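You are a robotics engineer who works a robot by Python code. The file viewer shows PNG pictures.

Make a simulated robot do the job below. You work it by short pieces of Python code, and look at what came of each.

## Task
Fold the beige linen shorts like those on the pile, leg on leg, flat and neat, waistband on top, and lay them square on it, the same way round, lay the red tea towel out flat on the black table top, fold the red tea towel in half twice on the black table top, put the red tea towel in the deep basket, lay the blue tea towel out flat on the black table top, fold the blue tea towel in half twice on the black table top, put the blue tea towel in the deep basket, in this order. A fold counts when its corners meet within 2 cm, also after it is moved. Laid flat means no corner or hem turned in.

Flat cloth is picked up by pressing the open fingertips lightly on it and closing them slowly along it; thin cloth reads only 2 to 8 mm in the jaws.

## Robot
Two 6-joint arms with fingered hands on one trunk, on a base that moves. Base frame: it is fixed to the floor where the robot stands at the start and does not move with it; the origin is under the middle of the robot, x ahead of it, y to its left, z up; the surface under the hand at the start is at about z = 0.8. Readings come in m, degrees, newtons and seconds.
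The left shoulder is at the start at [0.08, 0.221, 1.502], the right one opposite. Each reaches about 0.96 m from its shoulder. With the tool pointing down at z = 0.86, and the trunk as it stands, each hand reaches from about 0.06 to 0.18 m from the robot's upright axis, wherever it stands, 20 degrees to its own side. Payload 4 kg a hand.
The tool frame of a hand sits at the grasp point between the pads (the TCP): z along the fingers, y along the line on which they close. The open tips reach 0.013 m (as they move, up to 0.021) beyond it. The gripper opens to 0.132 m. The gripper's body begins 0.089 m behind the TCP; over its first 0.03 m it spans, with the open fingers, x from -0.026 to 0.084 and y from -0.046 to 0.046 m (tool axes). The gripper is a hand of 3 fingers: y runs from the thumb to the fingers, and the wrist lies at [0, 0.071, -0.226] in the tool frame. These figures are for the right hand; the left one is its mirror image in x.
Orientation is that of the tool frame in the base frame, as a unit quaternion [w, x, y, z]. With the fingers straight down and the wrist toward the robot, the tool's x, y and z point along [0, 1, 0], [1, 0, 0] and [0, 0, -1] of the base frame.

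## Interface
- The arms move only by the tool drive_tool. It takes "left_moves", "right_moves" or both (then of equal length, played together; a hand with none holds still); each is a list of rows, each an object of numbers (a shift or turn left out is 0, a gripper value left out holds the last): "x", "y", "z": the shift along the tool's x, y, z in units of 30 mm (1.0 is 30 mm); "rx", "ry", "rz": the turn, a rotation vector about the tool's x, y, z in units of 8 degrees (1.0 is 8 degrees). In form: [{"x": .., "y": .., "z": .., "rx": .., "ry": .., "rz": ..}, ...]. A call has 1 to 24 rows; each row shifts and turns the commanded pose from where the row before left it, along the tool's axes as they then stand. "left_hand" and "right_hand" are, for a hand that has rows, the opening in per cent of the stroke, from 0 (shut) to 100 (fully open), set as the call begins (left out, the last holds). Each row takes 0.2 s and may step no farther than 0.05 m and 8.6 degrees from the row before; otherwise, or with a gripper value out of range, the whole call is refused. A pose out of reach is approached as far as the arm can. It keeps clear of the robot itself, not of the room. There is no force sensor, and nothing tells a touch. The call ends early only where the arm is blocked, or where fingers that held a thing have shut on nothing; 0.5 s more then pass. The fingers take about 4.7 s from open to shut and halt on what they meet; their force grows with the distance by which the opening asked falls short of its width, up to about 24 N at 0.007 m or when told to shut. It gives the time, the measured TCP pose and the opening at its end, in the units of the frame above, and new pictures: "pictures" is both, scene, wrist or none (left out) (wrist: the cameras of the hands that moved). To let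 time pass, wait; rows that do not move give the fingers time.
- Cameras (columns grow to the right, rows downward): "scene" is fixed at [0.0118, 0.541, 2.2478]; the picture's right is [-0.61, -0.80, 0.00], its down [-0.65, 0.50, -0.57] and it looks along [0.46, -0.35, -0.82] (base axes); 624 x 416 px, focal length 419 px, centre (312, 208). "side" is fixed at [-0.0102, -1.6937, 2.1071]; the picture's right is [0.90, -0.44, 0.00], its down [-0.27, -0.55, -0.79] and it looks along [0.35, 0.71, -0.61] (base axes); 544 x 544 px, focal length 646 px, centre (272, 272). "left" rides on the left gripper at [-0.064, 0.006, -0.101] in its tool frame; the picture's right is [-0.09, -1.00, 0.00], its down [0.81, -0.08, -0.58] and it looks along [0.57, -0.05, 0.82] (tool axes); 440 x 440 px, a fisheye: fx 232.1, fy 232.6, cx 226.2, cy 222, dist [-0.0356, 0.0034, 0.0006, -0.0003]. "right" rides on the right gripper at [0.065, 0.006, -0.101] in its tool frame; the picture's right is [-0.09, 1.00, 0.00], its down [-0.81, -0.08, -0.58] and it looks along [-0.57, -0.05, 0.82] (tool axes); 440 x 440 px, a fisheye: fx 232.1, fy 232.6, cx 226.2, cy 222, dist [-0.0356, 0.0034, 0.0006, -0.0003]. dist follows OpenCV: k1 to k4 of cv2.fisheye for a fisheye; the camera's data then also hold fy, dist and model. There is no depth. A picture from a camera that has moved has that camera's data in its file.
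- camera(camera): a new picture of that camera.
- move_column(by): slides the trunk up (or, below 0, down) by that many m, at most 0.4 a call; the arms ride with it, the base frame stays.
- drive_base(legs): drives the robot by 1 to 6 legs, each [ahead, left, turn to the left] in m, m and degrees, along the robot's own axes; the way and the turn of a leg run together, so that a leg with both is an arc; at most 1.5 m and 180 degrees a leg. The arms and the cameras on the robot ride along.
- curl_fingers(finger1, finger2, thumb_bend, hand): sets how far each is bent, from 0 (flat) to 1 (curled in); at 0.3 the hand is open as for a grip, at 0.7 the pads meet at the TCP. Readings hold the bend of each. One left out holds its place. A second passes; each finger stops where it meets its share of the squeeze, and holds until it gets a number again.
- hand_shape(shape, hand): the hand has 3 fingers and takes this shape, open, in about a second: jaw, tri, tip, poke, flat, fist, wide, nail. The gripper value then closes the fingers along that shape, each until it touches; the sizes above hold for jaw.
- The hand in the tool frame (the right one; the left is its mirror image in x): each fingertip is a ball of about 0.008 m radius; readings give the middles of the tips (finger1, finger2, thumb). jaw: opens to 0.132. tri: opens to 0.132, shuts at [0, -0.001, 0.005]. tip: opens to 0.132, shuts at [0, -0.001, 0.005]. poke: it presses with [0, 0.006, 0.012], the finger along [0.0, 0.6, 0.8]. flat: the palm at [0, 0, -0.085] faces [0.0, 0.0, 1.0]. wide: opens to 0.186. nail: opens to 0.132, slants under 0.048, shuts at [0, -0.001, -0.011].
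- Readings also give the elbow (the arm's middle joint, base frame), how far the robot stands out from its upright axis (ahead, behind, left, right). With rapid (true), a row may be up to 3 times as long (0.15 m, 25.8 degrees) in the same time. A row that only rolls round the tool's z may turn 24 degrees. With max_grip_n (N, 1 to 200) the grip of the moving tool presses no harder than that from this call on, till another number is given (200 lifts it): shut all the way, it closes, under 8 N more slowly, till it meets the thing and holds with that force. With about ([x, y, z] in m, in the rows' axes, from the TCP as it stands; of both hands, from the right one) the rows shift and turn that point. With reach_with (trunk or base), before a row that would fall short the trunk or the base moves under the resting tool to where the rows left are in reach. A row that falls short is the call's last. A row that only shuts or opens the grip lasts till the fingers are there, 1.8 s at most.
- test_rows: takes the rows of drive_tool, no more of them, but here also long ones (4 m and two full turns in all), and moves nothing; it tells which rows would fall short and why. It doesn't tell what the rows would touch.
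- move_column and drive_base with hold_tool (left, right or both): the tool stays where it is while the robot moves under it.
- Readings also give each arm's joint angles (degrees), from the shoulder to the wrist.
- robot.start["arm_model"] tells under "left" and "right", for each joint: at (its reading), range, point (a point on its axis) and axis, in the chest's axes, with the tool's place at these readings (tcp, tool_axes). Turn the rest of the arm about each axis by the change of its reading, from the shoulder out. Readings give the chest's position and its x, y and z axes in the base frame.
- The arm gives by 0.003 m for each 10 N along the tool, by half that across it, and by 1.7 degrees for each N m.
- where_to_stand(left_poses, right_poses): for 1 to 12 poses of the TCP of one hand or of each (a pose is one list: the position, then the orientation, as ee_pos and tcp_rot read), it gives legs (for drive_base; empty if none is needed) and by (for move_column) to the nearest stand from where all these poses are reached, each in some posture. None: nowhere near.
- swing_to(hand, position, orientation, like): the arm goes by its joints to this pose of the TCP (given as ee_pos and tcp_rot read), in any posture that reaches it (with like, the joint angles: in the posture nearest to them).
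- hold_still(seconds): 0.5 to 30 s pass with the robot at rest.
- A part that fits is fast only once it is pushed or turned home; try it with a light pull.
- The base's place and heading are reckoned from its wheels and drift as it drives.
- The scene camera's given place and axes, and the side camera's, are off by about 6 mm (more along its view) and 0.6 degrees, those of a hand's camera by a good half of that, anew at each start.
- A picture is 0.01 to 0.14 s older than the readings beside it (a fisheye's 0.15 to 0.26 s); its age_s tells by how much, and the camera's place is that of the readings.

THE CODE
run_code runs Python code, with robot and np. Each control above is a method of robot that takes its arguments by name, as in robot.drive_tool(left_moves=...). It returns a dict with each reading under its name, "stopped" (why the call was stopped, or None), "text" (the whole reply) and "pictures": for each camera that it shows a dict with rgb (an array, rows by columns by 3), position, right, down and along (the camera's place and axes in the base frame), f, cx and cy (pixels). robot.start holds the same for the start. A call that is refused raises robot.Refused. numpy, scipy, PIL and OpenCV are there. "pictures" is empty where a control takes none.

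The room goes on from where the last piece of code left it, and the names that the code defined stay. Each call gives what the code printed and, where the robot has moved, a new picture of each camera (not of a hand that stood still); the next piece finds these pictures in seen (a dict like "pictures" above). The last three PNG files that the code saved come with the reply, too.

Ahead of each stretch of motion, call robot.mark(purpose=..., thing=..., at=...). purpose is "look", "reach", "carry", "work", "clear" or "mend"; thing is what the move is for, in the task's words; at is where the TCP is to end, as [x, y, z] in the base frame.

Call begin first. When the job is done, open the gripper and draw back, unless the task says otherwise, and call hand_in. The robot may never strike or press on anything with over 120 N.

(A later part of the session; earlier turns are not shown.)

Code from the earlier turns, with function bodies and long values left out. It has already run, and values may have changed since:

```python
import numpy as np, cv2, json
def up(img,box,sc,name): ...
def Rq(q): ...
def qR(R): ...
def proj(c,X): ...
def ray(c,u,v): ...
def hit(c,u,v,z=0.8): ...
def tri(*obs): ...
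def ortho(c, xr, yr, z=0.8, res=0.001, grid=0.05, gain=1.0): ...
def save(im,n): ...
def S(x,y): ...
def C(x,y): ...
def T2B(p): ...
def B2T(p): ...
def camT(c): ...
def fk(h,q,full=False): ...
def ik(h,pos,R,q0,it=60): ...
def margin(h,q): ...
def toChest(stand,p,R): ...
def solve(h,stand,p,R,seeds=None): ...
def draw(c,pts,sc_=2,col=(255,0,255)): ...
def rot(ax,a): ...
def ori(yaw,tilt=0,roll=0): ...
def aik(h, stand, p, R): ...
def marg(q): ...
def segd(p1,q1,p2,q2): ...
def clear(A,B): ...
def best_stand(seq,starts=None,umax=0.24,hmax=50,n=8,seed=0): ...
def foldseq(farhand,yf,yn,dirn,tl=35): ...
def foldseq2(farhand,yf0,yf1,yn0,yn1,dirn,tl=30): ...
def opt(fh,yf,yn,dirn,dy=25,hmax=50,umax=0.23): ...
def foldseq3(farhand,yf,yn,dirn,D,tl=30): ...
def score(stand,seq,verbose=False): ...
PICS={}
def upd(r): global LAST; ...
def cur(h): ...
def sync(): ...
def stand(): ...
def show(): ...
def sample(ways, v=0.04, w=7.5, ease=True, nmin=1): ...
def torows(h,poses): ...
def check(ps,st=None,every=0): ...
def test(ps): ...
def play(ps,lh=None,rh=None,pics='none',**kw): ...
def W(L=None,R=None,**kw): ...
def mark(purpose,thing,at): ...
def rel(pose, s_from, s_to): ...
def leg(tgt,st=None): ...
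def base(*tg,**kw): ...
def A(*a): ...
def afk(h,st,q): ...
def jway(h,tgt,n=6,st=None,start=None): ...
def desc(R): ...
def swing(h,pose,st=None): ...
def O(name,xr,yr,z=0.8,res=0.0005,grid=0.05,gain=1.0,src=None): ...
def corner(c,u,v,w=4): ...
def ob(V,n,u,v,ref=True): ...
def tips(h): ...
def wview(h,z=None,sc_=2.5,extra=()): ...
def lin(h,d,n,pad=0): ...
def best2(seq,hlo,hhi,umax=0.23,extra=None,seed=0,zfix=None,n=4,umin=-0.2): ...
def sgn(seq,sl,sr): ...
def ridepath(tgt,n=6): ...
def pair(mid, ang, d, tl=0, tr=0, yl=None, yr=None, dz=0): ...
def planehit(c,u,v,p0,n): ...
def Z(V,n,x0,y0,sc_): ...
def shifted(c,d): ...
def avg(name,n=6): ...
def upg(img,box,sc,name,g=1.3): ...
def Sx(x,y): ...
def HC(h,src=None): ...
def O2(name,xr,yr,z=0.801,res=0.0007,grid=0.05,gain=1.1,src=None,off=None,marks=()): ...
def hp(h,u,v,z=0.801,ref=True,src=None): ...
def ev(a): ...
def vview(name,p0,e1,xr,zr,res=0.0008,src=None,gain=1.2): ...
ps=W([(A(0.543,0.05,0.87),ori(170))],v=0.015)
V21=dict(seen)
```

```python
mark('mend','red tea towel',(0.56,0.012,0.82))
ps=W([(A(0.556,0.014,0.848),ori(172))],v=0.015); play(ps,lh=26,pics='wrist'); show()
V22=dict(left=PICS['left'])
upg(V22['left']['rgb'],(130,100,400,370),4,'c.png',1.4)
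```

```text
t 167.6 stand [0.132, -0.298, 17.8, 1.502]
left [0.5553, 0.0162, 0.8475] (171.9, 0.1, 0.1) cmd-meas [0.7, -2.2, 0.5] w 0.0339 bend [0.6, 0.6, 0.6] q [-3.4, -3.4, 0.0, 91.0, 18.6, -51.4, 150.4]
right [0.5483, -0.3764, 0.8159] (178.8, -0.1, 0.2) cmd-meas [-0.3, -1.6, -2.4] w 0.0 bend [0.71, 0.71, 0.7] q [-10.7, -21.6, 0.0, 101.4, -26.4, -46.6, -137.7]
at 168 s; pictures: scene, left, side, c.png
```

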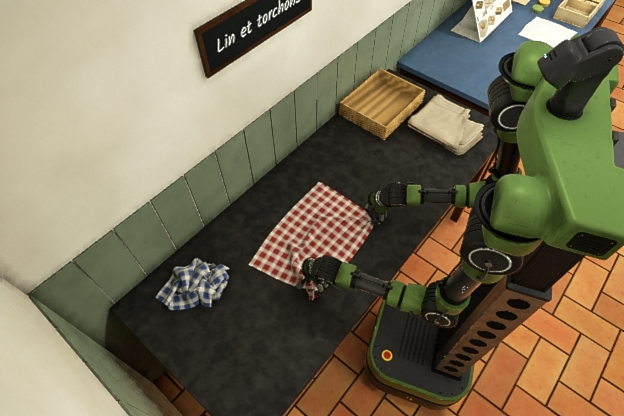

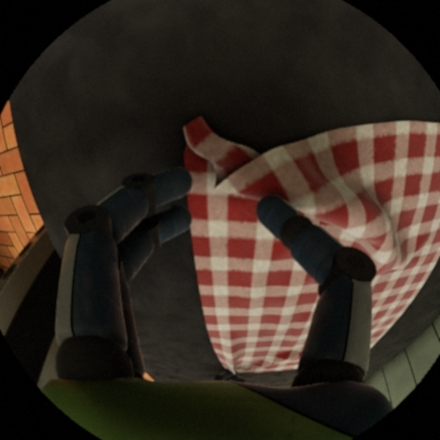

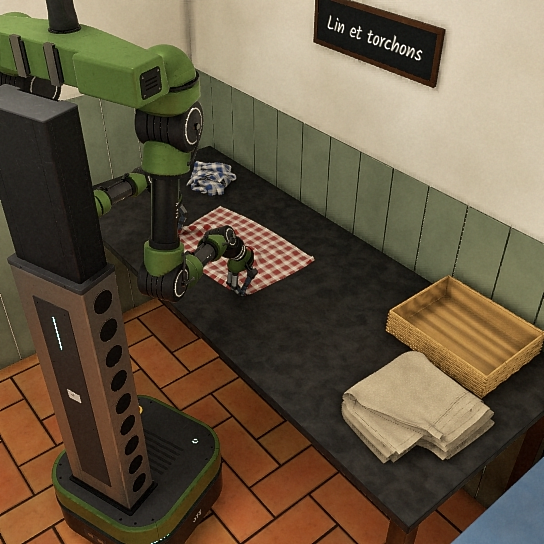

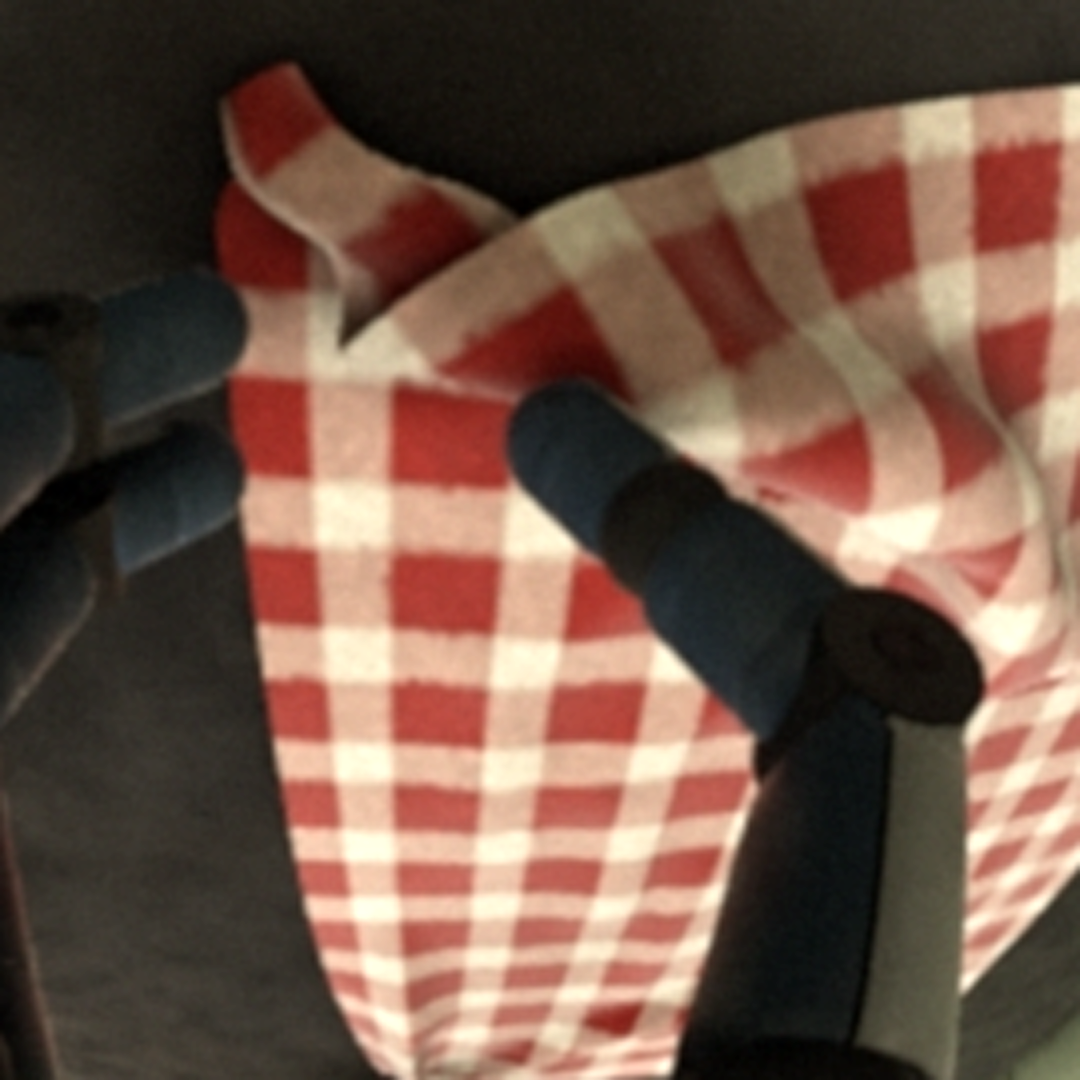

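```python
def Zh(V,n,x0,y0,sc_): return lambda x,y:(HC(n,V),x0+(x+.5)/sc_-.5,y0+(y+.5)/sc_-.5)
a=Zh(V21,'left',150,120,4); b=Zh(V22,'left',130,100,4)
for nm,p,q in(('tip',(340,368),(342,348)),('top',(305,133),(292,62)),('base',(388,400),(392,385)),('edge w',(555,238),(612,187)),('hem mid',(345,285),(335,250)),('base2',(315,395),(308,378))):
    print(nm,tri(a(*p),b(*q)))
```

```text
tip (array([0.54789611, 0.00525149, 0.79940752]), [0.0006, 0.0006])
top (array([0.54371823, 0.05708482, 0.79357061]), [0.0003, 0.0003])
base (array([0.55715657, 0.00420293, 0.81167981]), [0.0002, 0.0002])
edge w (array([0.59361387, 0.03620121, 0.80498554]), [0.001, 0.001])
hem mid (array([0.54914244, 0.02468257, 0.79896237]), [0.0007, 0.0007])
base2 (array([0.54206204, 0.00280498, 0.80560316]), [0.0005, 0.0005])
at 168 s; pictures: none, as the robot has not moved
```

```python
ps=W([(A(0.568,0.002,0.835),ori(172)),(A(0.570,0.0,0.8145),ori(172))],v=0.008); play(ps,lh=8); show()
mark('mend','red tea towel',(0.56,0.07,0.815))
ps=W([(A(0.562,0.055,0.8142),ori(172))],v=0.007); play(ps,pics='wrist'); show()
upg(PICS['left']['rgb'],(130,100,400,370),4,'c.png',1.4)
```

```text
t 169.6 stand [0.132, -0.298, 17.8, 1.502]
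left [0.5695, 0.002, 0.8151] (171.9, 0.1, 0.1) cmd-meas [0.5, -2.0, -0.6] w 0.012 bend [0.67, 0.67, 0.66] q [-6.1, -0.8, 0.0, 82.7, 18.2, -45.2, 151.3]
right [0.5484, -0.3764, 0.8159] (178.8, -0.1, 0.2) cmd-meas [-0.4, -1.6, -2.4] w 0.0 bend [0.71, 0.71, 0.7] q [-10.7, -21.6, 0.0, 101.4, -26.4, -46.6, -137.7]
t 172.2 stand [0.132, -0.298, 17.8, 1.502]
left [0.5619, 0.0565, 0.8156] (171.9, 0.1, 0.2) cmd-meas [0.1, -1.5, -1.4] w 0.011 bend [0.67, 0.67, 0.66] q [2.4, 0.5, 0.0, 81.3, 24.5, -48.2, 140.5]
right [0.5483, -0.3764, 0.816] (178.8, -0.2, 0.1) cmd-meas [-0.3, -1.6, -2.5] w 0.0 bend [0.71, 0.71, 0.7] q [-10.7, -21.6, 0.0, 101.3, -26.4, -46.6, -137.7]
at 172 s; pictures: scene, left, side, c.png
```

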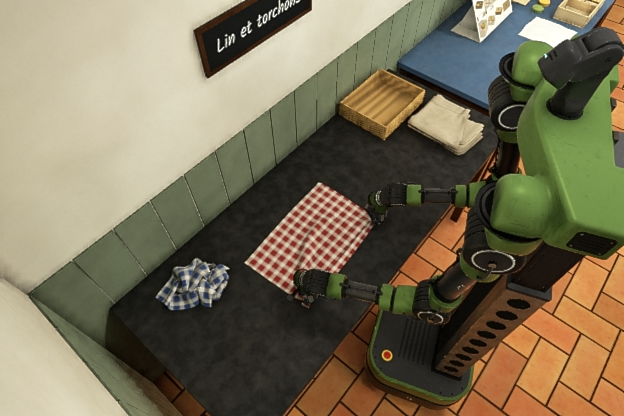

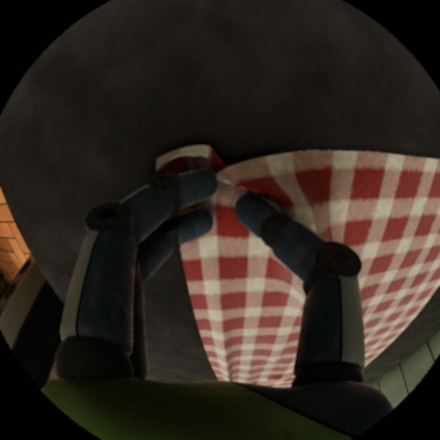

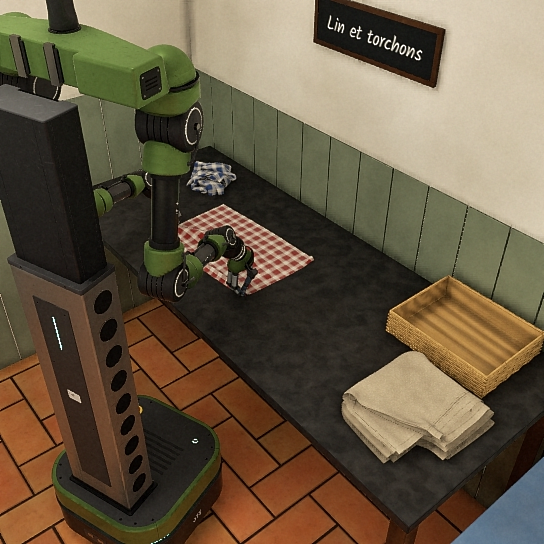

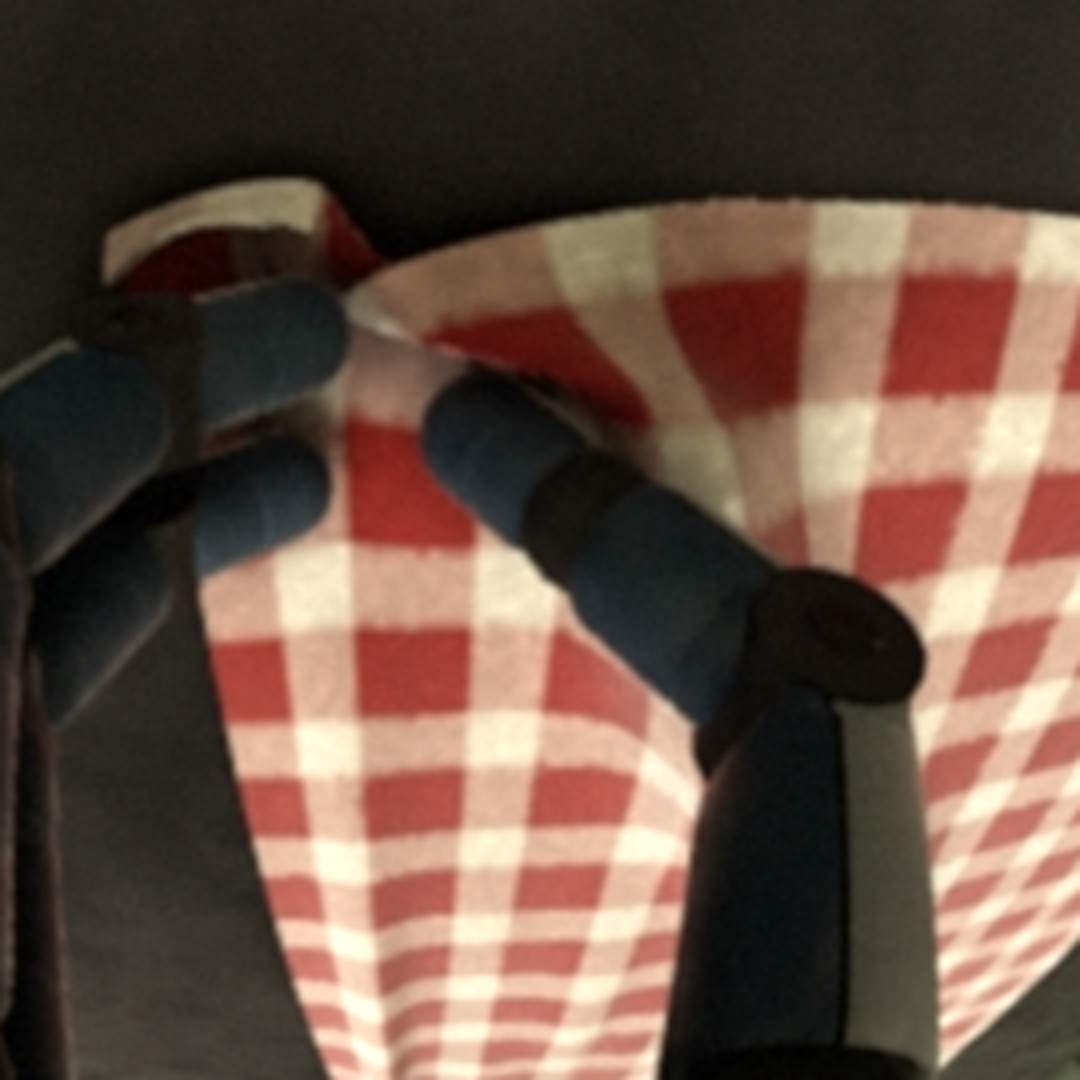

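```python
ps=W([(A(0.545,0.078,0.8142),ori(172)),(A(0.528,0.10,0.8145),ori(172))],v=0.007); play(ps)
ps=W([(A(0.535,0.10,0.84),ori(172)),(A(0.575,0.095,0.885),ori(170))],v=0.02); play(ps,lh=26,pics='wrist'); show()
upg(PICS['left']['rgb'],(130,80,440,390),3.5,'c.png',1.4)
save(O2('left',(0.45,0.9),(-0.15,0.18),res=0.0005,grid=0.02,gain=1.3,src=PICS),'b.png')
```

```text
t 176.6 stand [0.132, -0.298, 17.8, 1.502]
left [0.5743, 0.0969, 0.8852] (170.0, 0.2, 0.2) cmd-meas [0.7, -1.9, -0.2] w 0.035 bend [0.6, 0.6, 0.59] q [7.4, 3.2, 0.0, 90.0, 25.1, -61.5, 138.9]
right [0.5482, -0.3764, 0.816] (178.8, -0.1, 0.2) cmd-meas [-0.2, -1.6, -2.5] w 0.0 bend [0.71, 0.71, 0.7] q [-10.7, -21.7, 0.0, 101.4, -26.4, -46.6, -137.7]
at 177 s; pictures: scene, left, side, c.png, b.png
```

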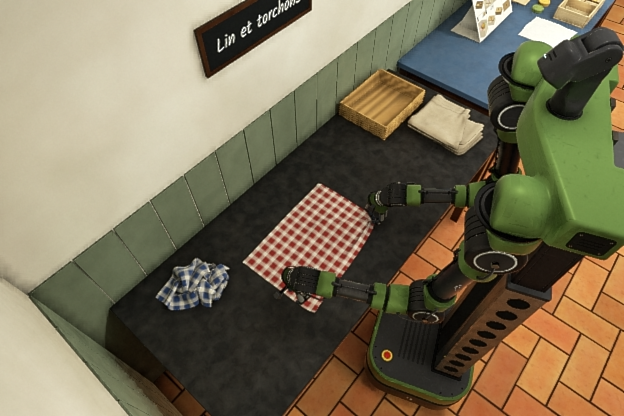

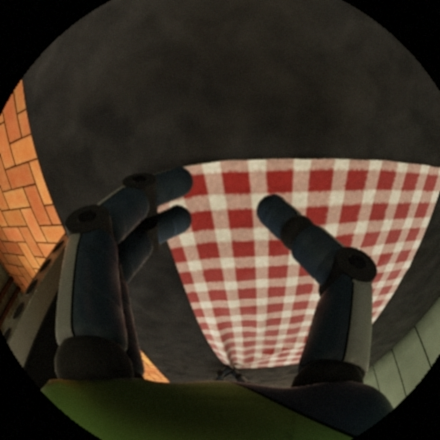

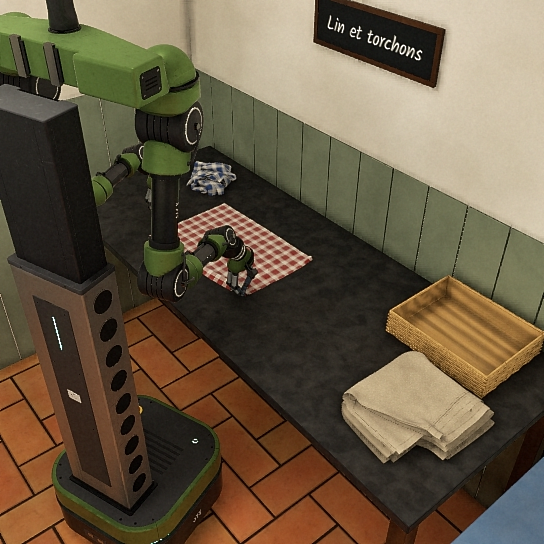

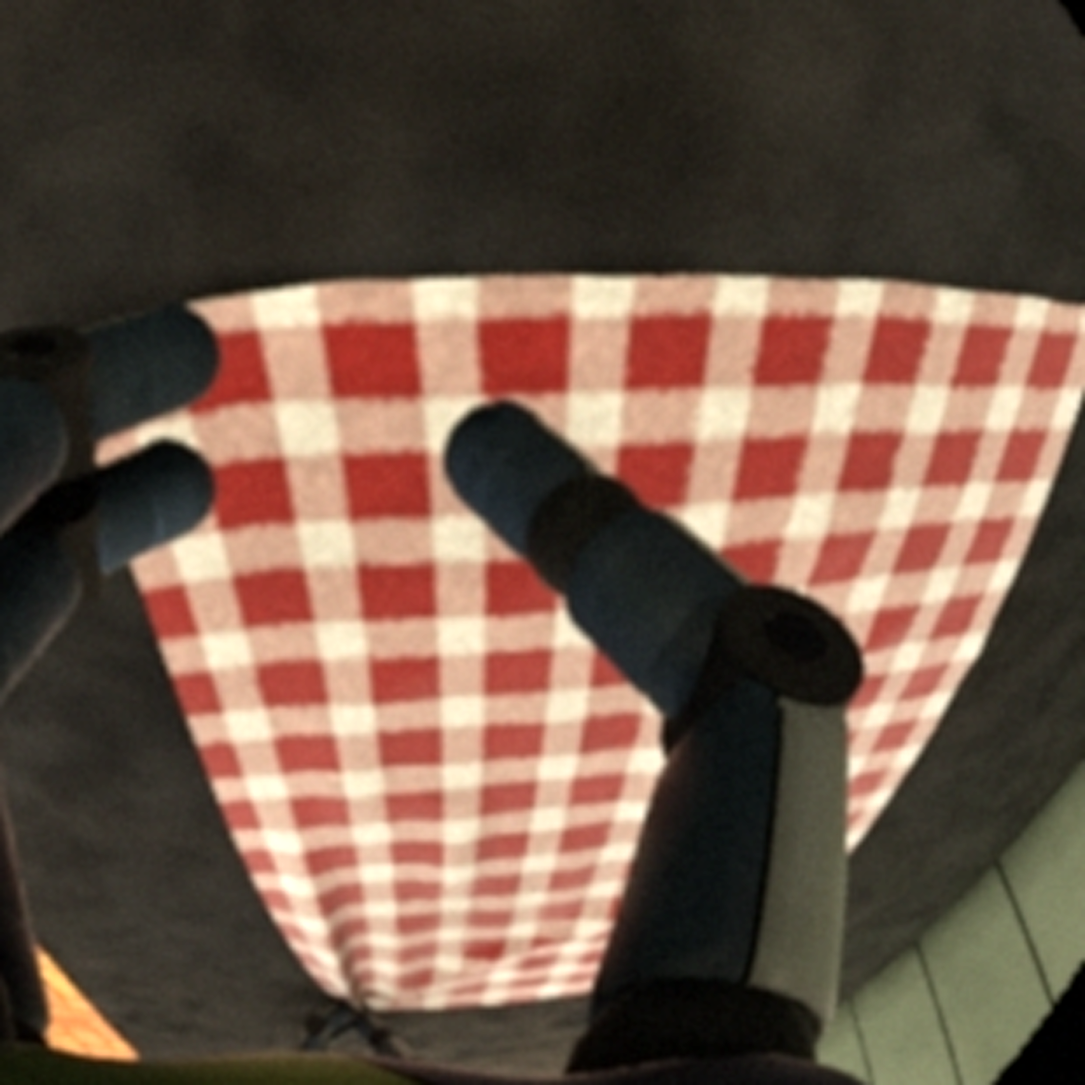

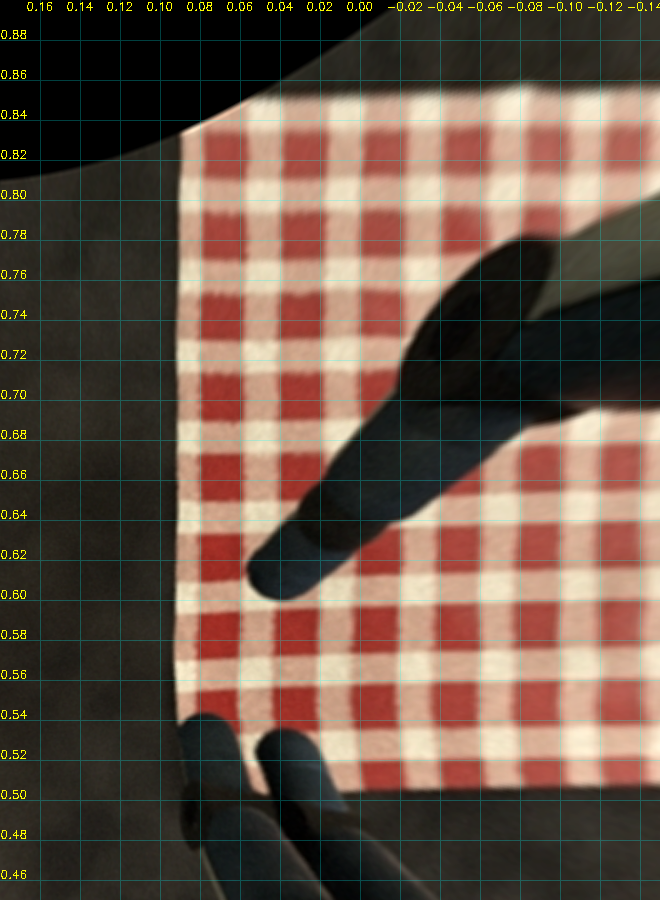

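```python
mark('clear','red tea towel',(0.6,-0.39,0.9))
play({'right':lin('right',A(-0.016,0,0.0005),6,2)},rh=27)
ps=W([(A(0.62,0.11,0.90),ori(168))],[(A(0.535,-0.38,0.845),ori(178))],v=0.02)
wl=[(A(0.59,0.10,0.89),ori(168)),(A(0.66,0.085,0.90),ori(170))]; wr=[(A(0.535,-0.38,0.85),ori(178)),(A(0.66,-0.385,0.90),ori(174))]
ps=W(wl,wr,v=0.025); m=check(ps)
if m[0]>3: play(ps,pics='wrist')
show()
```

```text
rows 9 margin (20.6, 'right', 8, [-1.0, -8.0, 104.0, -18.0, -60.0, -151.0]) clear (0.3, 1) jump 4 minj4 78
t 181.3 stand [0.132, -0.298, 17.8, 1.502]
left [0.6598, 0.0866, 0.8998] (169.8, -0.1, 0.4) cmd-meas [0.2, -1.6, 0.2] w 0.035 bend [0.6, 0.6, 0.59] q [2.0, 14.9, 0.0, 77.5, 22.6, -58.5, 144.0]
right [0.6591, -0.3831, 0.9011] (173.7, 0.0, 0.2) cmd-meas [0.9, -1.9, -1.1] w 0.0362 bend [0.59, 0.6, 0.59] q [-1.2, -8.2, 0.0, 104.8, -18.5, -60.8, -150.8]
at 181 s; pictures: scene, right, left, side
```

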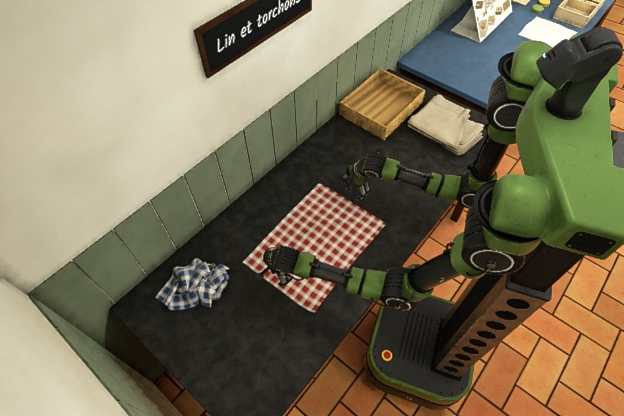

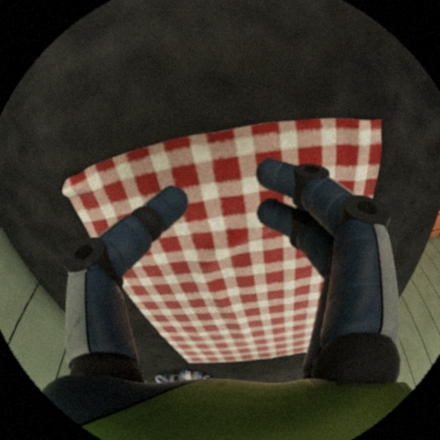

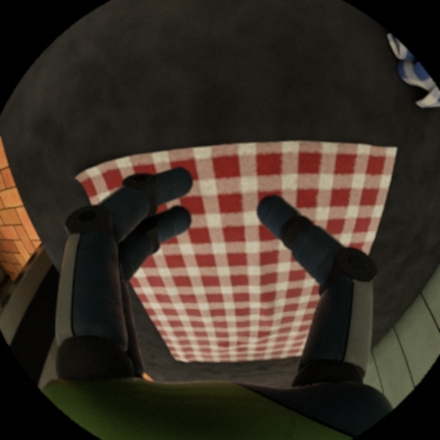

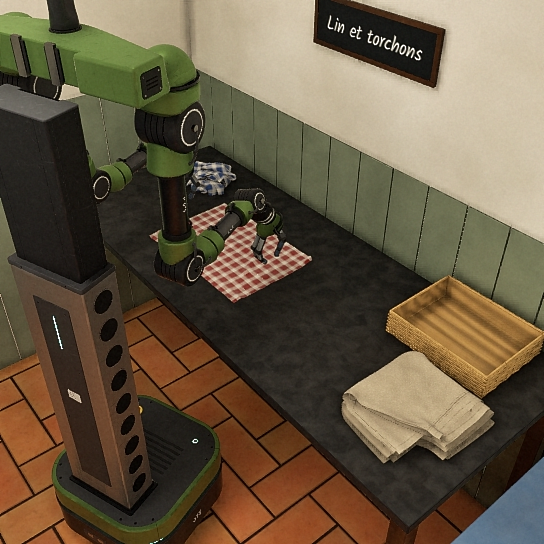

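```python
V23=dict(seen)
save(np.hstack([O2(n,(0.45,0.92),(-0.46,0.15),res=0.0009) for n in('side','scene')]),'a.png')
save(np.hstack([O2(n,(0.45,0.92),(-0.46,0.15),res=0.0009,gain=1.2) for n in('left','right')]),'b.png')
upg(seen['right']['rgb'],(0,90,440,390),2.6,'c.png',1.1)
```

```text
at 181 s; pictures: a.png, b.png, c.png
```

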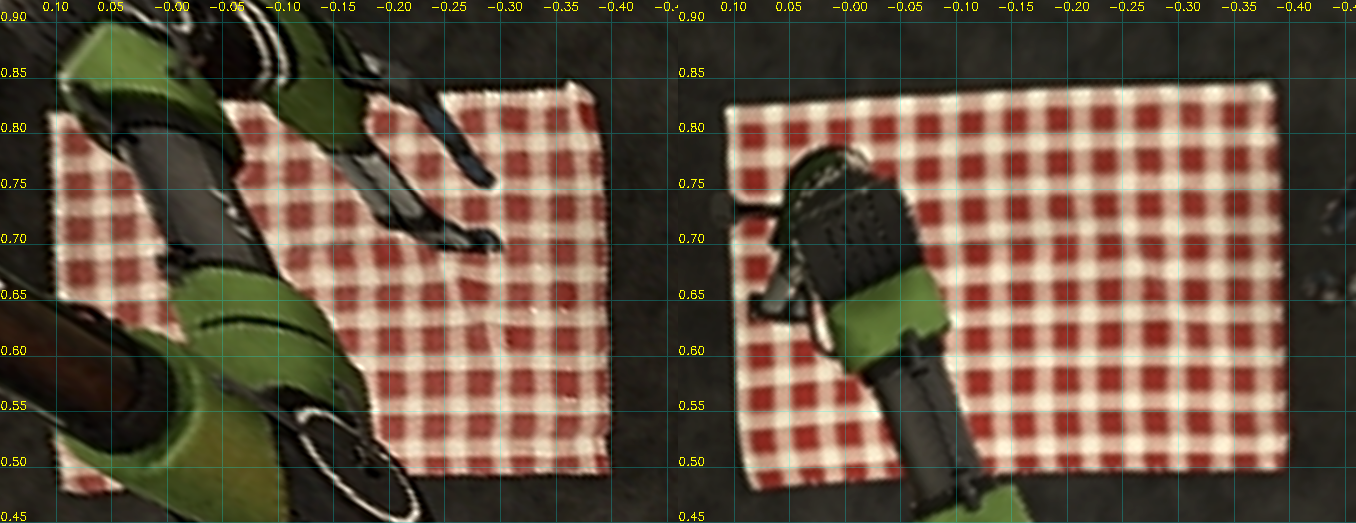

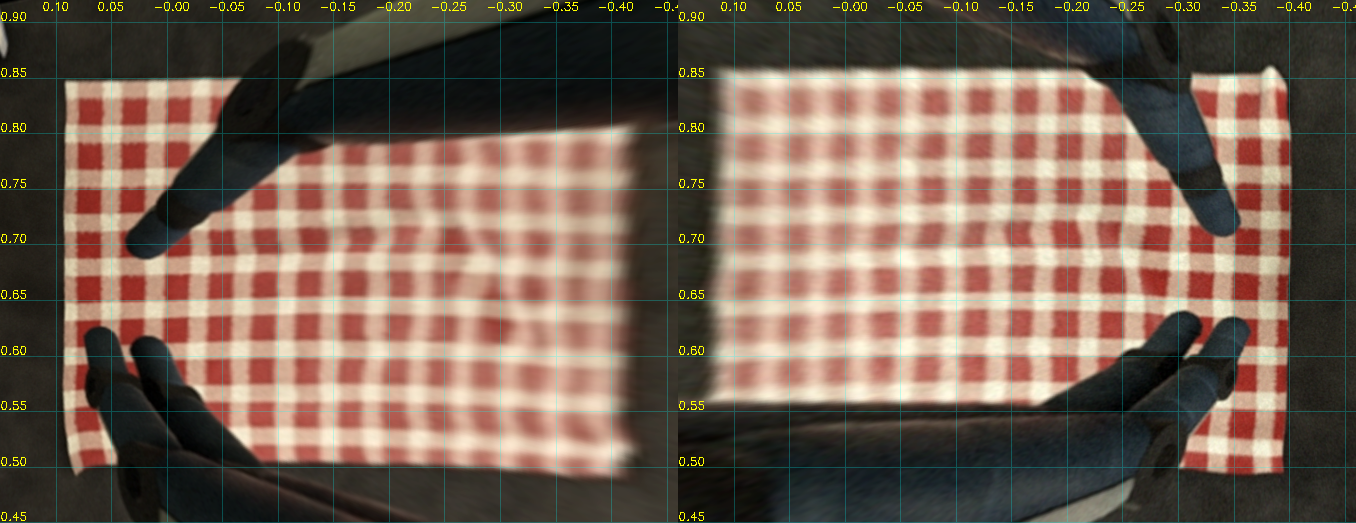

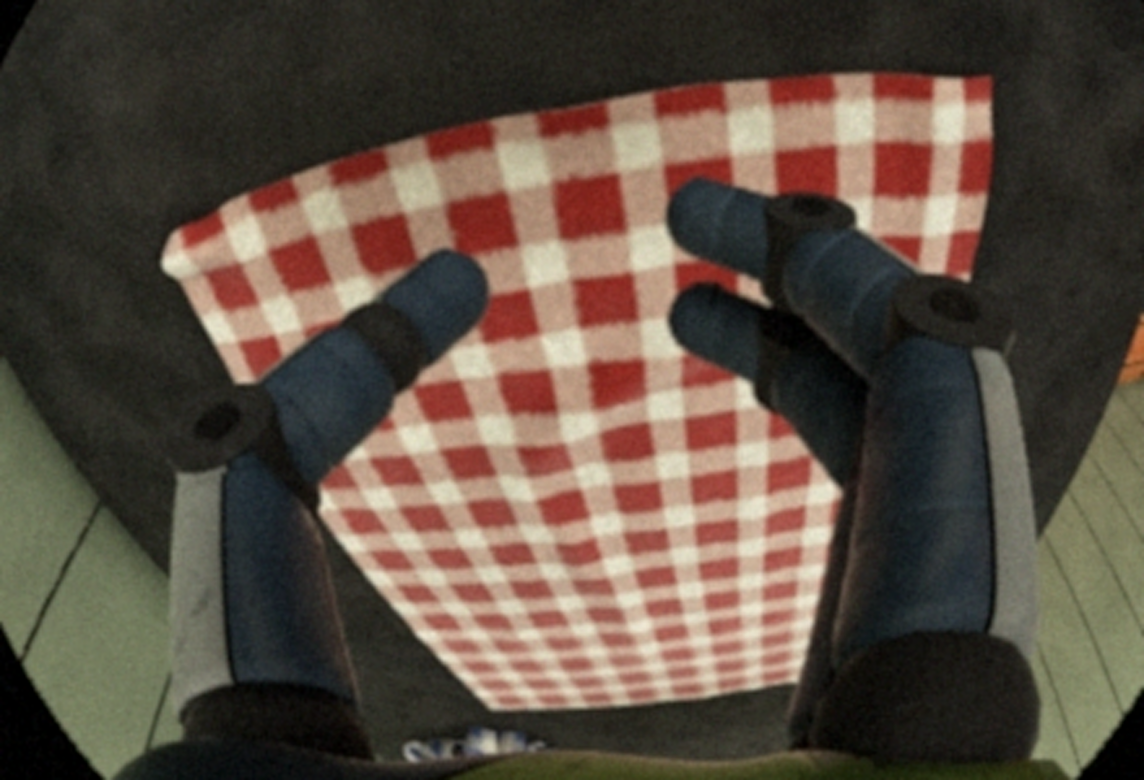

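```python
mark('mend','red tea towel',(0.835,-0.375,0.815))
wl=[(A(0.674,0.07,0.85),ori(178))]; wr=[(A(0.825,-0.365,0.85),ori(160))]
ps=W(wl,wr,v=0.03); m=check(ps)
if m[0]>3: play(ps,rh=8,lh=38,pics='wrist')
show(); upg(PICS['right']['rgb'],(120,80,320,280),5,'c.png',1.1)
```

```text
rows 8 margin (17.8, 'left', 7, [-1.0, 16.0, 66.0, 16.0, -46.0, 154.0]) clear (0.302, 7) jump 8 minj4 60
t 183.4 stand [0.132, -0.298, 17.8, 1.502]
left [0.6734, 0.0714, 0.8497] (178.0, 0.0, 0.2) cmd-meas [0.6, -1.4, 0.3] w 0.0502 bend [0.55, 0.55, 0.55] q [-1.3, 16.7, 0.0, 66.7, 16.9, -46.0, 153.6]
right [0.8239, -0.3632, 0.8504] (160.3, 0.2, 0.1) cmd-meas [1.1, -1.8, -0.4] w 0.0114 bend [0.67, 0.67, 0.66] q [1.3, 20.5, 0.0, 61.3, -29.0, -51.7, -131.5]
at 183 s; pictures: scene, right, left, side, c.png
```

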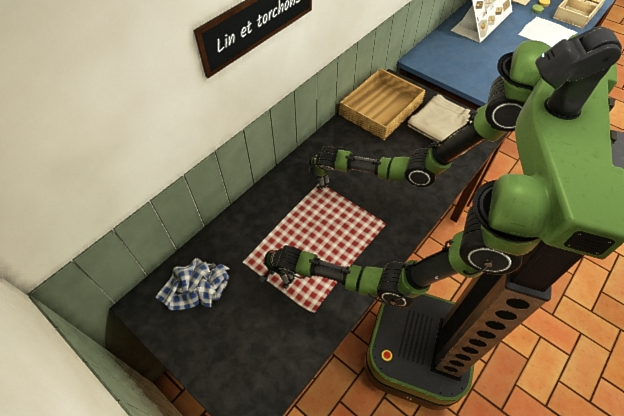

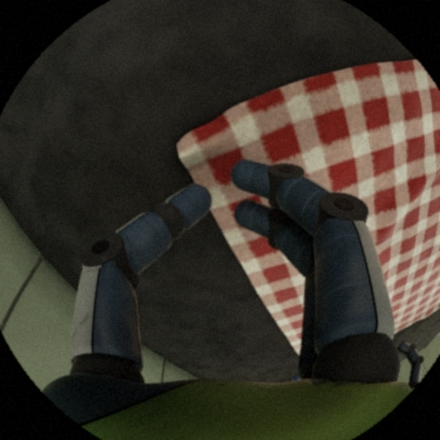

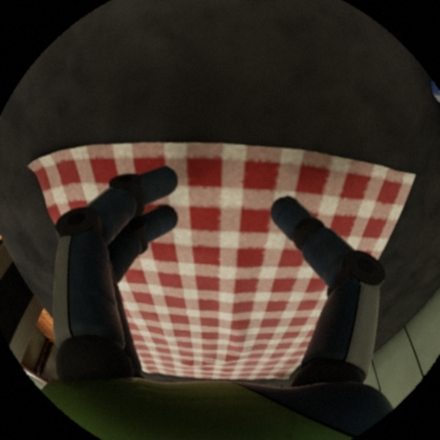

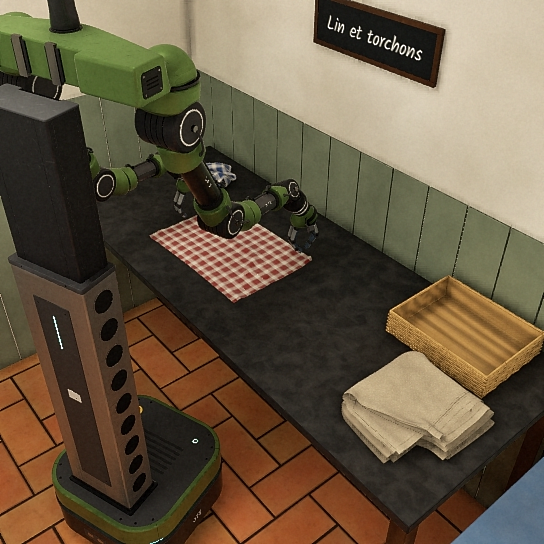

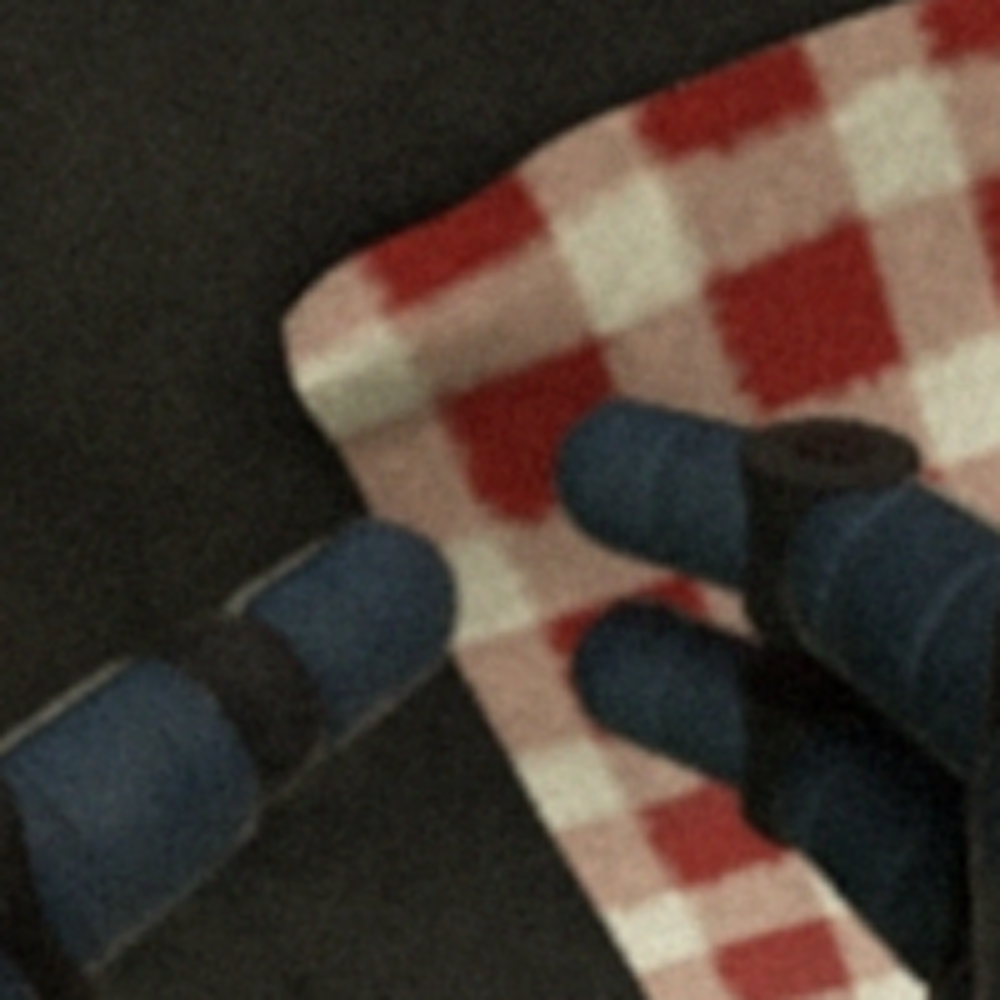

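```python
ps=W(None,[(A(0.826,-0.371,0.825),ori(160)),(A(0.829,-0.379,0.8125),ori(160))],v=0.008); play(ps); show()
mark('reach','red tea towel',(0.678,-0.376,0.815))
ps=W(None,[(A(0.825,-0.379,0.84),ori(162)),(A(0.75,-0.378,0.865),ori(172)),(A(0.679,-0.376,0.85),ori(180))],v=0.025); m=check(ps)
if m[0]>3: play(ps,rh=38,pics='wrist')
show()
```

```text
t 185.2 stand [0.132, -0.298, 17.8, 1.502]
left [0.6728, 0.0717, 0.8498] (178.0, 0.0, 0.2) cmd-meas [1.2, -1.7, 0.2] w 0.0502 bend [0.55, 0.55, 0.55] q [-1.3, 16.7, 0.0, 66.6, 16.9, -46.0, 153.6]
right [0.8288, -0.3754, 0.8149] (160.3, 0.2, 0.0) cmd-meas [0.2, -3.6, -2.4] w 0.0115 bend [0.67, 0.67, 0.66] q [2.9, 23.2, 0.0, 50.8, -31.7, -44.1, -128.0]
rows 9 margin (15.6, 'right', 8, [-0.0, -5.0, 93.0, -15.0, -50.0, -156.0]) clear (0.302, 8) jump 9 minj4 54
t 187.4 stand [0.132, -0.298, 17.8, 1.502]
left [0.6736, 0.072, 0.8495] (178.0, 0.0, 0.2) cmd-meas [0.4, -2.0, 0.5] w 0.0502 bend [0.55, 0.55, 0.55] q [-1.3, 16.9, 0.0, 66.2, 17.0, -45.9, 153.5]
right [0.6788, -0.3738, 0.8507] (180.0, -0.0, -0.2) cmd-meas [0.2, -2.2, -0.7] w 0.0498 bend [0.55, 0.55, 0.55] q [-0.3, -4.9, 0.0, 93.1, -15.0, -50.6, -156.1]
at 187 s; pictures: scene, right, side
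```

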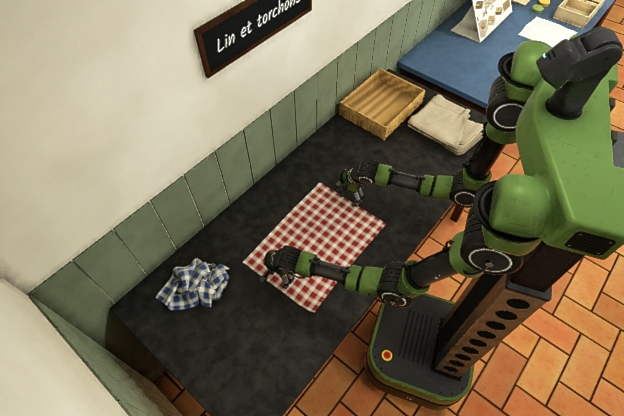

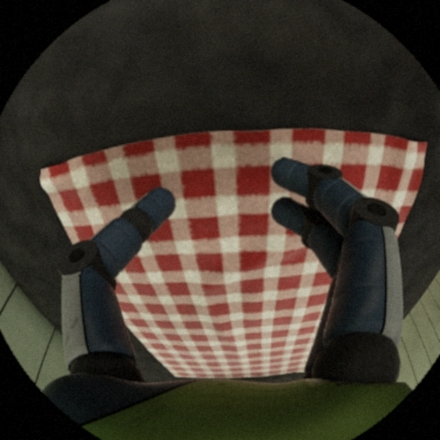

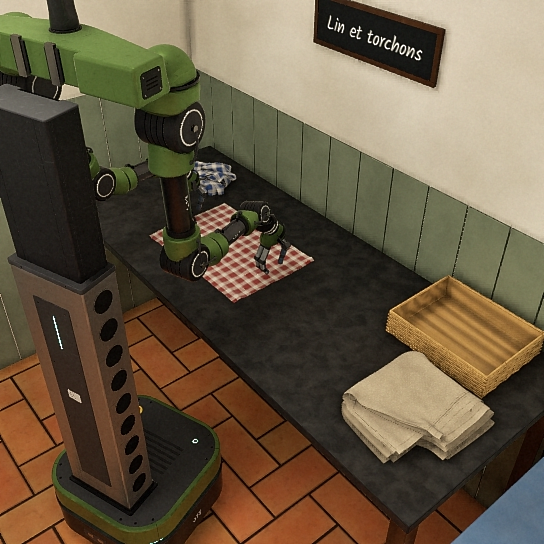

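```python
V24=dict(seen); V24['left']=PICS['left']
a=O2('left',(0.47,0.88),(-0.06,0.13),res=0.0005,grid=0.02,gain=1.3,src=V24,marks=tips('left')); b=O2('right',(0.47,0.88),(-0.43,-0.24),res=0.0005,grid=0.02,gain=1.1,src=V24,marks=tips('right'))
save(np.hstack([a,b]),'a.png')
save(np.hstack([O2(n,(0.45,0.92),(-0.46,0.15),res=0.0009) for n in('side','scene')]),'b.png')
```

```text
at 187 s; pictures: a.png, b.png
```

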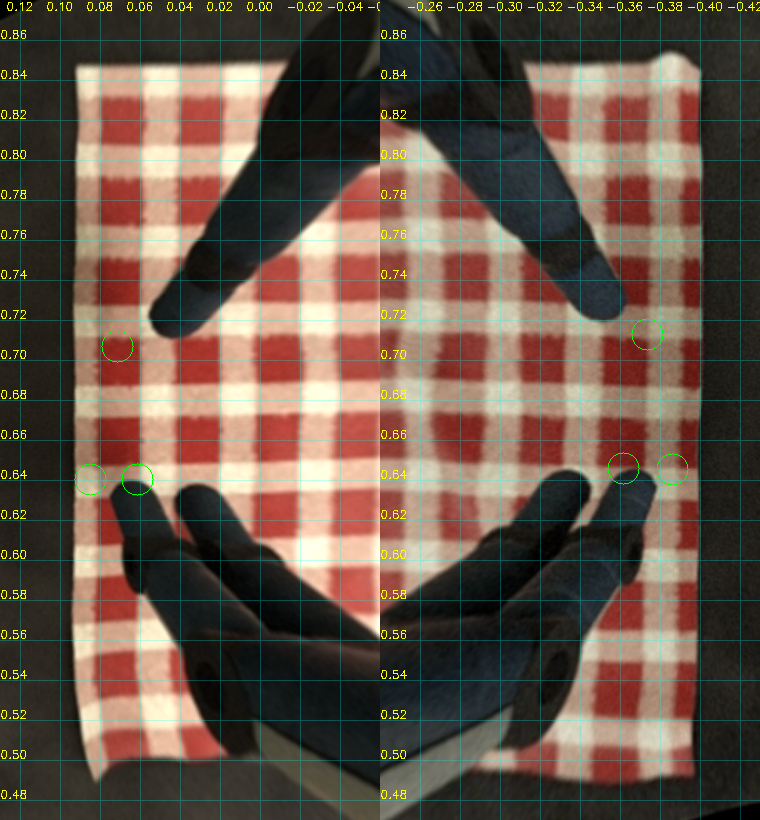

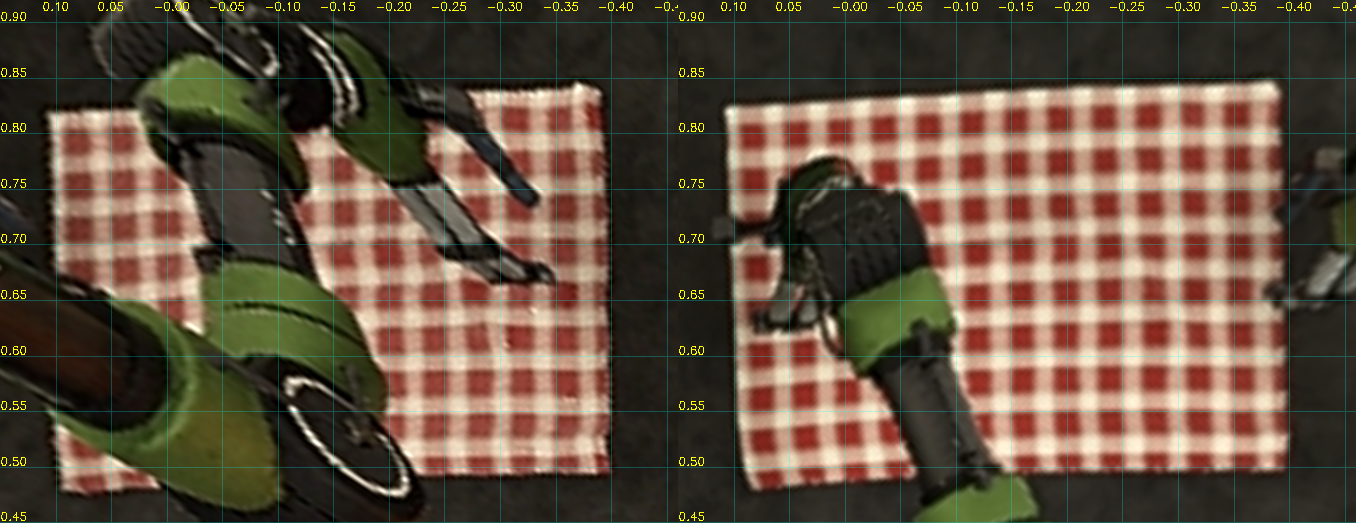

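```python
St=(0.2,-0.25,-50,1.502); st=stand()
for d in(0.143,0.125,0.11,0.09):
    Lq=(A(0.70+d/2,-0.55,0.82),ori(90)); Rq_=(A(0.70-d/2,-0.55,0.82),ori(90))
    print(d,end=' '); score(St,[(Lq,Rq_)],True)
    Lt=rel(Lq,St,st); Rt=rel(Rq_,St,st)
    ps=W(jway('left',Lt,3),jway('right',Rt,3)); 
    r=robot.test_rows(left_moves=torows('left',ps['left']),right_moves=torows('right',ps['right'])); print(len(ps['left']),r['text'].split('left fingertips')[0])
```

```text
0.143 {'left': [9.0, 15.0, 63.0, 36.0, -55.0, 117.0], 'right': [-47.0, 35.0, 31.0, -43.0, -70.0, -76.0]} clr -0.020
12 every row is in reach

0.125 {'left': [8.0, 14.0, 64.0, 35.0, -55.0, 118.0], 'right': [-47.0, 39.0, 23.0, -44.0, -67.0, -73.0]} clr -0.032
12 every row is in reach

0.11 {'left': [7.0, 13.0, 66.0, 35.0, -55.0, 119.0], 'right': [-47.0, 44.0, 13.0, -45.0, -64.0, -70.0]} clr -0.042
12 right hand would fall short: row 12 (row 12: the arm is stretched; short by 0.014 m and 1.0 degrees; the last pose is in reach with the trunk moved by -0.35 m; with reach_with the robot looks for a place from which the rows are in reach)

0.09 {'left': [6.0, 12.0, 68.0, 34.0, -55.0, 120.0], 'right': [-48.0, 44.0, 9.0, -45.0, -65.0, -70.0]} clr -0.055
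13 right hand would fall short: row 11, 12 (row 11: the arm is stretched; short by 0.02 m and 1.0 degrees; the last pose is in reach with the trunk moved by -0.35 m; with reach_with the robot looks for a place from which the rows are in reach)
at 187 s; pictures: scene, side
```

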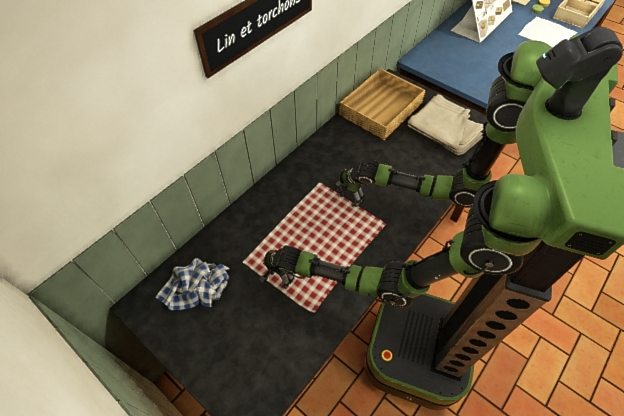

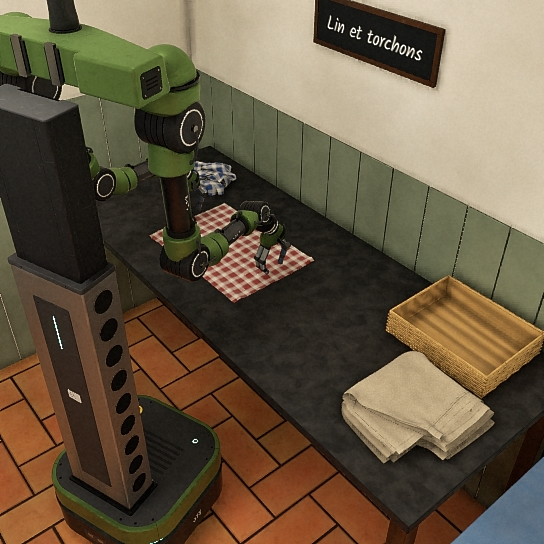

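```python
def f1seq(far,dirn,v0,tl=30,uf=0.826,un=0.524,vs=None):
    vs=v0 if vs is None else vs
    pts=[(v0,0.815,0),(vs-dirn*0.03,1.04,0),(vs+dirn*0.10,0.92,-dirn*tl*0.5),(vs+dirn*0.21,0.83,-dirn*tl)]
    seq=[]
    for v,z,t in pts:
        a=(A(uf,v,z),ori(90,t)); b=(A(un,v,z),ori(90,t))
        seq.append((a,b) if far=='left' else (b,a))
    return seq
for far,hl,hh in(('right',0,50),('left',-55,0)):
    for dirn in(1,-1):
        for vs in(-0.153,-0.153-dirn*0.1,-0.153-dirn*0.2):
            sq=f1seq(far,dirn,-0.153,vs=vs); b=best2(sq,hl,hh,extra=sgn(sq,1,-1),n=3); print(far,dirn,round(vs,2),b)
```

```text
right 1 -0.15 ((0.02, 0.077, 30.6, 1.15), -25.3)
right 1 -0.25 ((0.197, -0.089, 22.5, 1.338), -25.3)
right 1 -0.35 ((0.142, -0.266, 45.6, 1.338), -25.3)
right -1 -0.15 ((0.217, -0.344, 20.2, 1.385), -18.3)
right -1 -0.05 ((0.23, -0.153, 24.1, 1.56), -5.8)
right -1 0.05 ((0.223, -0.129, 16.7, 1.527), 0.6)
left 1 -0.15 ((0.23, 0.238, -54.9, 1.506), 4.7)
left 1 -0.25 ((0.23, 0.196, -55.0, 1.512), 15.8)
left 1 -0.35 ((0.23, 0.132, -53.5, 1.507), 21.6)
left -1 -0.15 ((0.23, 0.004, -55.0, 1.451), -11.3)
left -1 -0.05 ((-0.001, 0.004, -54.3, 1.165), -10.0)
left -1 0.05 ((0.001, 0.096, -52.4, 1.166), -9.9)
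at 187 s; pictures: none, as the robot has not moved
```

```python
S6=(0.22,0.09,-50,1.502)
print(score(S6,f1seq('left',1,-0.153,vs=-0.33),True)); ridepath(S6)
```

```text
{'left': [17.0, 14.0, 63.0, 38.0, -60.0, 109.0], 'right': [-54.0, 8.0, 72.0, -40.0, -85.0, -80.0]} clr 0.064
{'left': [-0.0, 37.0, 66.0, 26.0, -72.0, 139.0], 'right': [-27.0, 14.0, 102.0, -36.0, -97.0, -123.0]} clr 0.113
{'left': [15.0, 14.0, 78.0, 48.0, -63.0, 113.0], 'right': [-52.0, 6.0, 88.0, -55.0, -93.0, -92.0]} clr 0.056
{'left': [33.0, 7.0, 64.0, 75.0, -68.0, 77.0], 'right': [-72.0, 18.0, 49.0, -62.0, -101.0, -60.0]} clr 0.030
11.859454195609176
[0.13, -0.3, 17.8, 1.5] [[0.674, 0.07, 0.85], [0.679, -0.376, 0.85]]
[0.11, -0.23, 6.5, 1.5] [[0.717, 0.024, 0.85], [0.634, -0.414, 0.85]]
[0.11, -0.16, -4.8, 1.5] [[0.75, -0.029, 0.85], [0.583, -0.442, 0.85]]
[0.12, -0.09, -16.1, 1.5] [[0.772, -0.087, 0.85], [0.527, -0.46, 0.85]]
[0.14, -0.02, -27.4, 1.5] [[0.782, -0.149, 0.85], [0.469, -0.467, 0.85]]
[0.17, 0.04, -38.7, 1.5] [[0.78, -0.212, 0.85], [0.411, -0.462, 0.85]]
[0.22, 0.09, -50.0, 1.5] [[0.765, -0.273, 0.85], [0.354, -0.446, 0.85]]
at 187 s; pictures: none, as the robot has not moved
```

```python
show()
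```

```text
t 187.4 stand [0.132, -0.298, 17.8, 1.502]
left [0.6736, 0.072, 0.8495] (178.0, 0.0, 0.2) cmd-meas [0.4, -2.0, 0.5] w 0.0502 bend [0.55, 0.55, 0.55] q [-1.3, 16.9, 0.0, 66.2, 17.0, -45.9, 153.5]
right [0.6788, -0.3738, 0.8507] (180.0, -0.0, -0.2) cmd-meas [0.2, -2.2, -0.7] w 0.0498 bend [0.55, 0.55, 0.55] q [-0.3, -4.9, 0.0, 93.1, -15.0, -50.6, -156.1]
at 187 s; pictures: none, as the robot has not moved
```

```python
for c in('scene','side','left','right'):
    r=robot.camera(camera=c); seen[c]=r['pictures'][c]
save(cv2.resize(seen['scene']['rgb'],None,fx=2,fy=2,interpolation=cv2.INTER_CUBIC),'a.png')
save(cv2.resize(seen['side']['rgb'],None,fx=2,fy=2,interpolation=cv2.INTER_CUBIC),'b.png')
save(O2('scene',(0.3,1.1),(-0.6,0.6),res=0.001),'c.png')
```

```text
at 187 s; pictures: a.png, b.png, c.png
```

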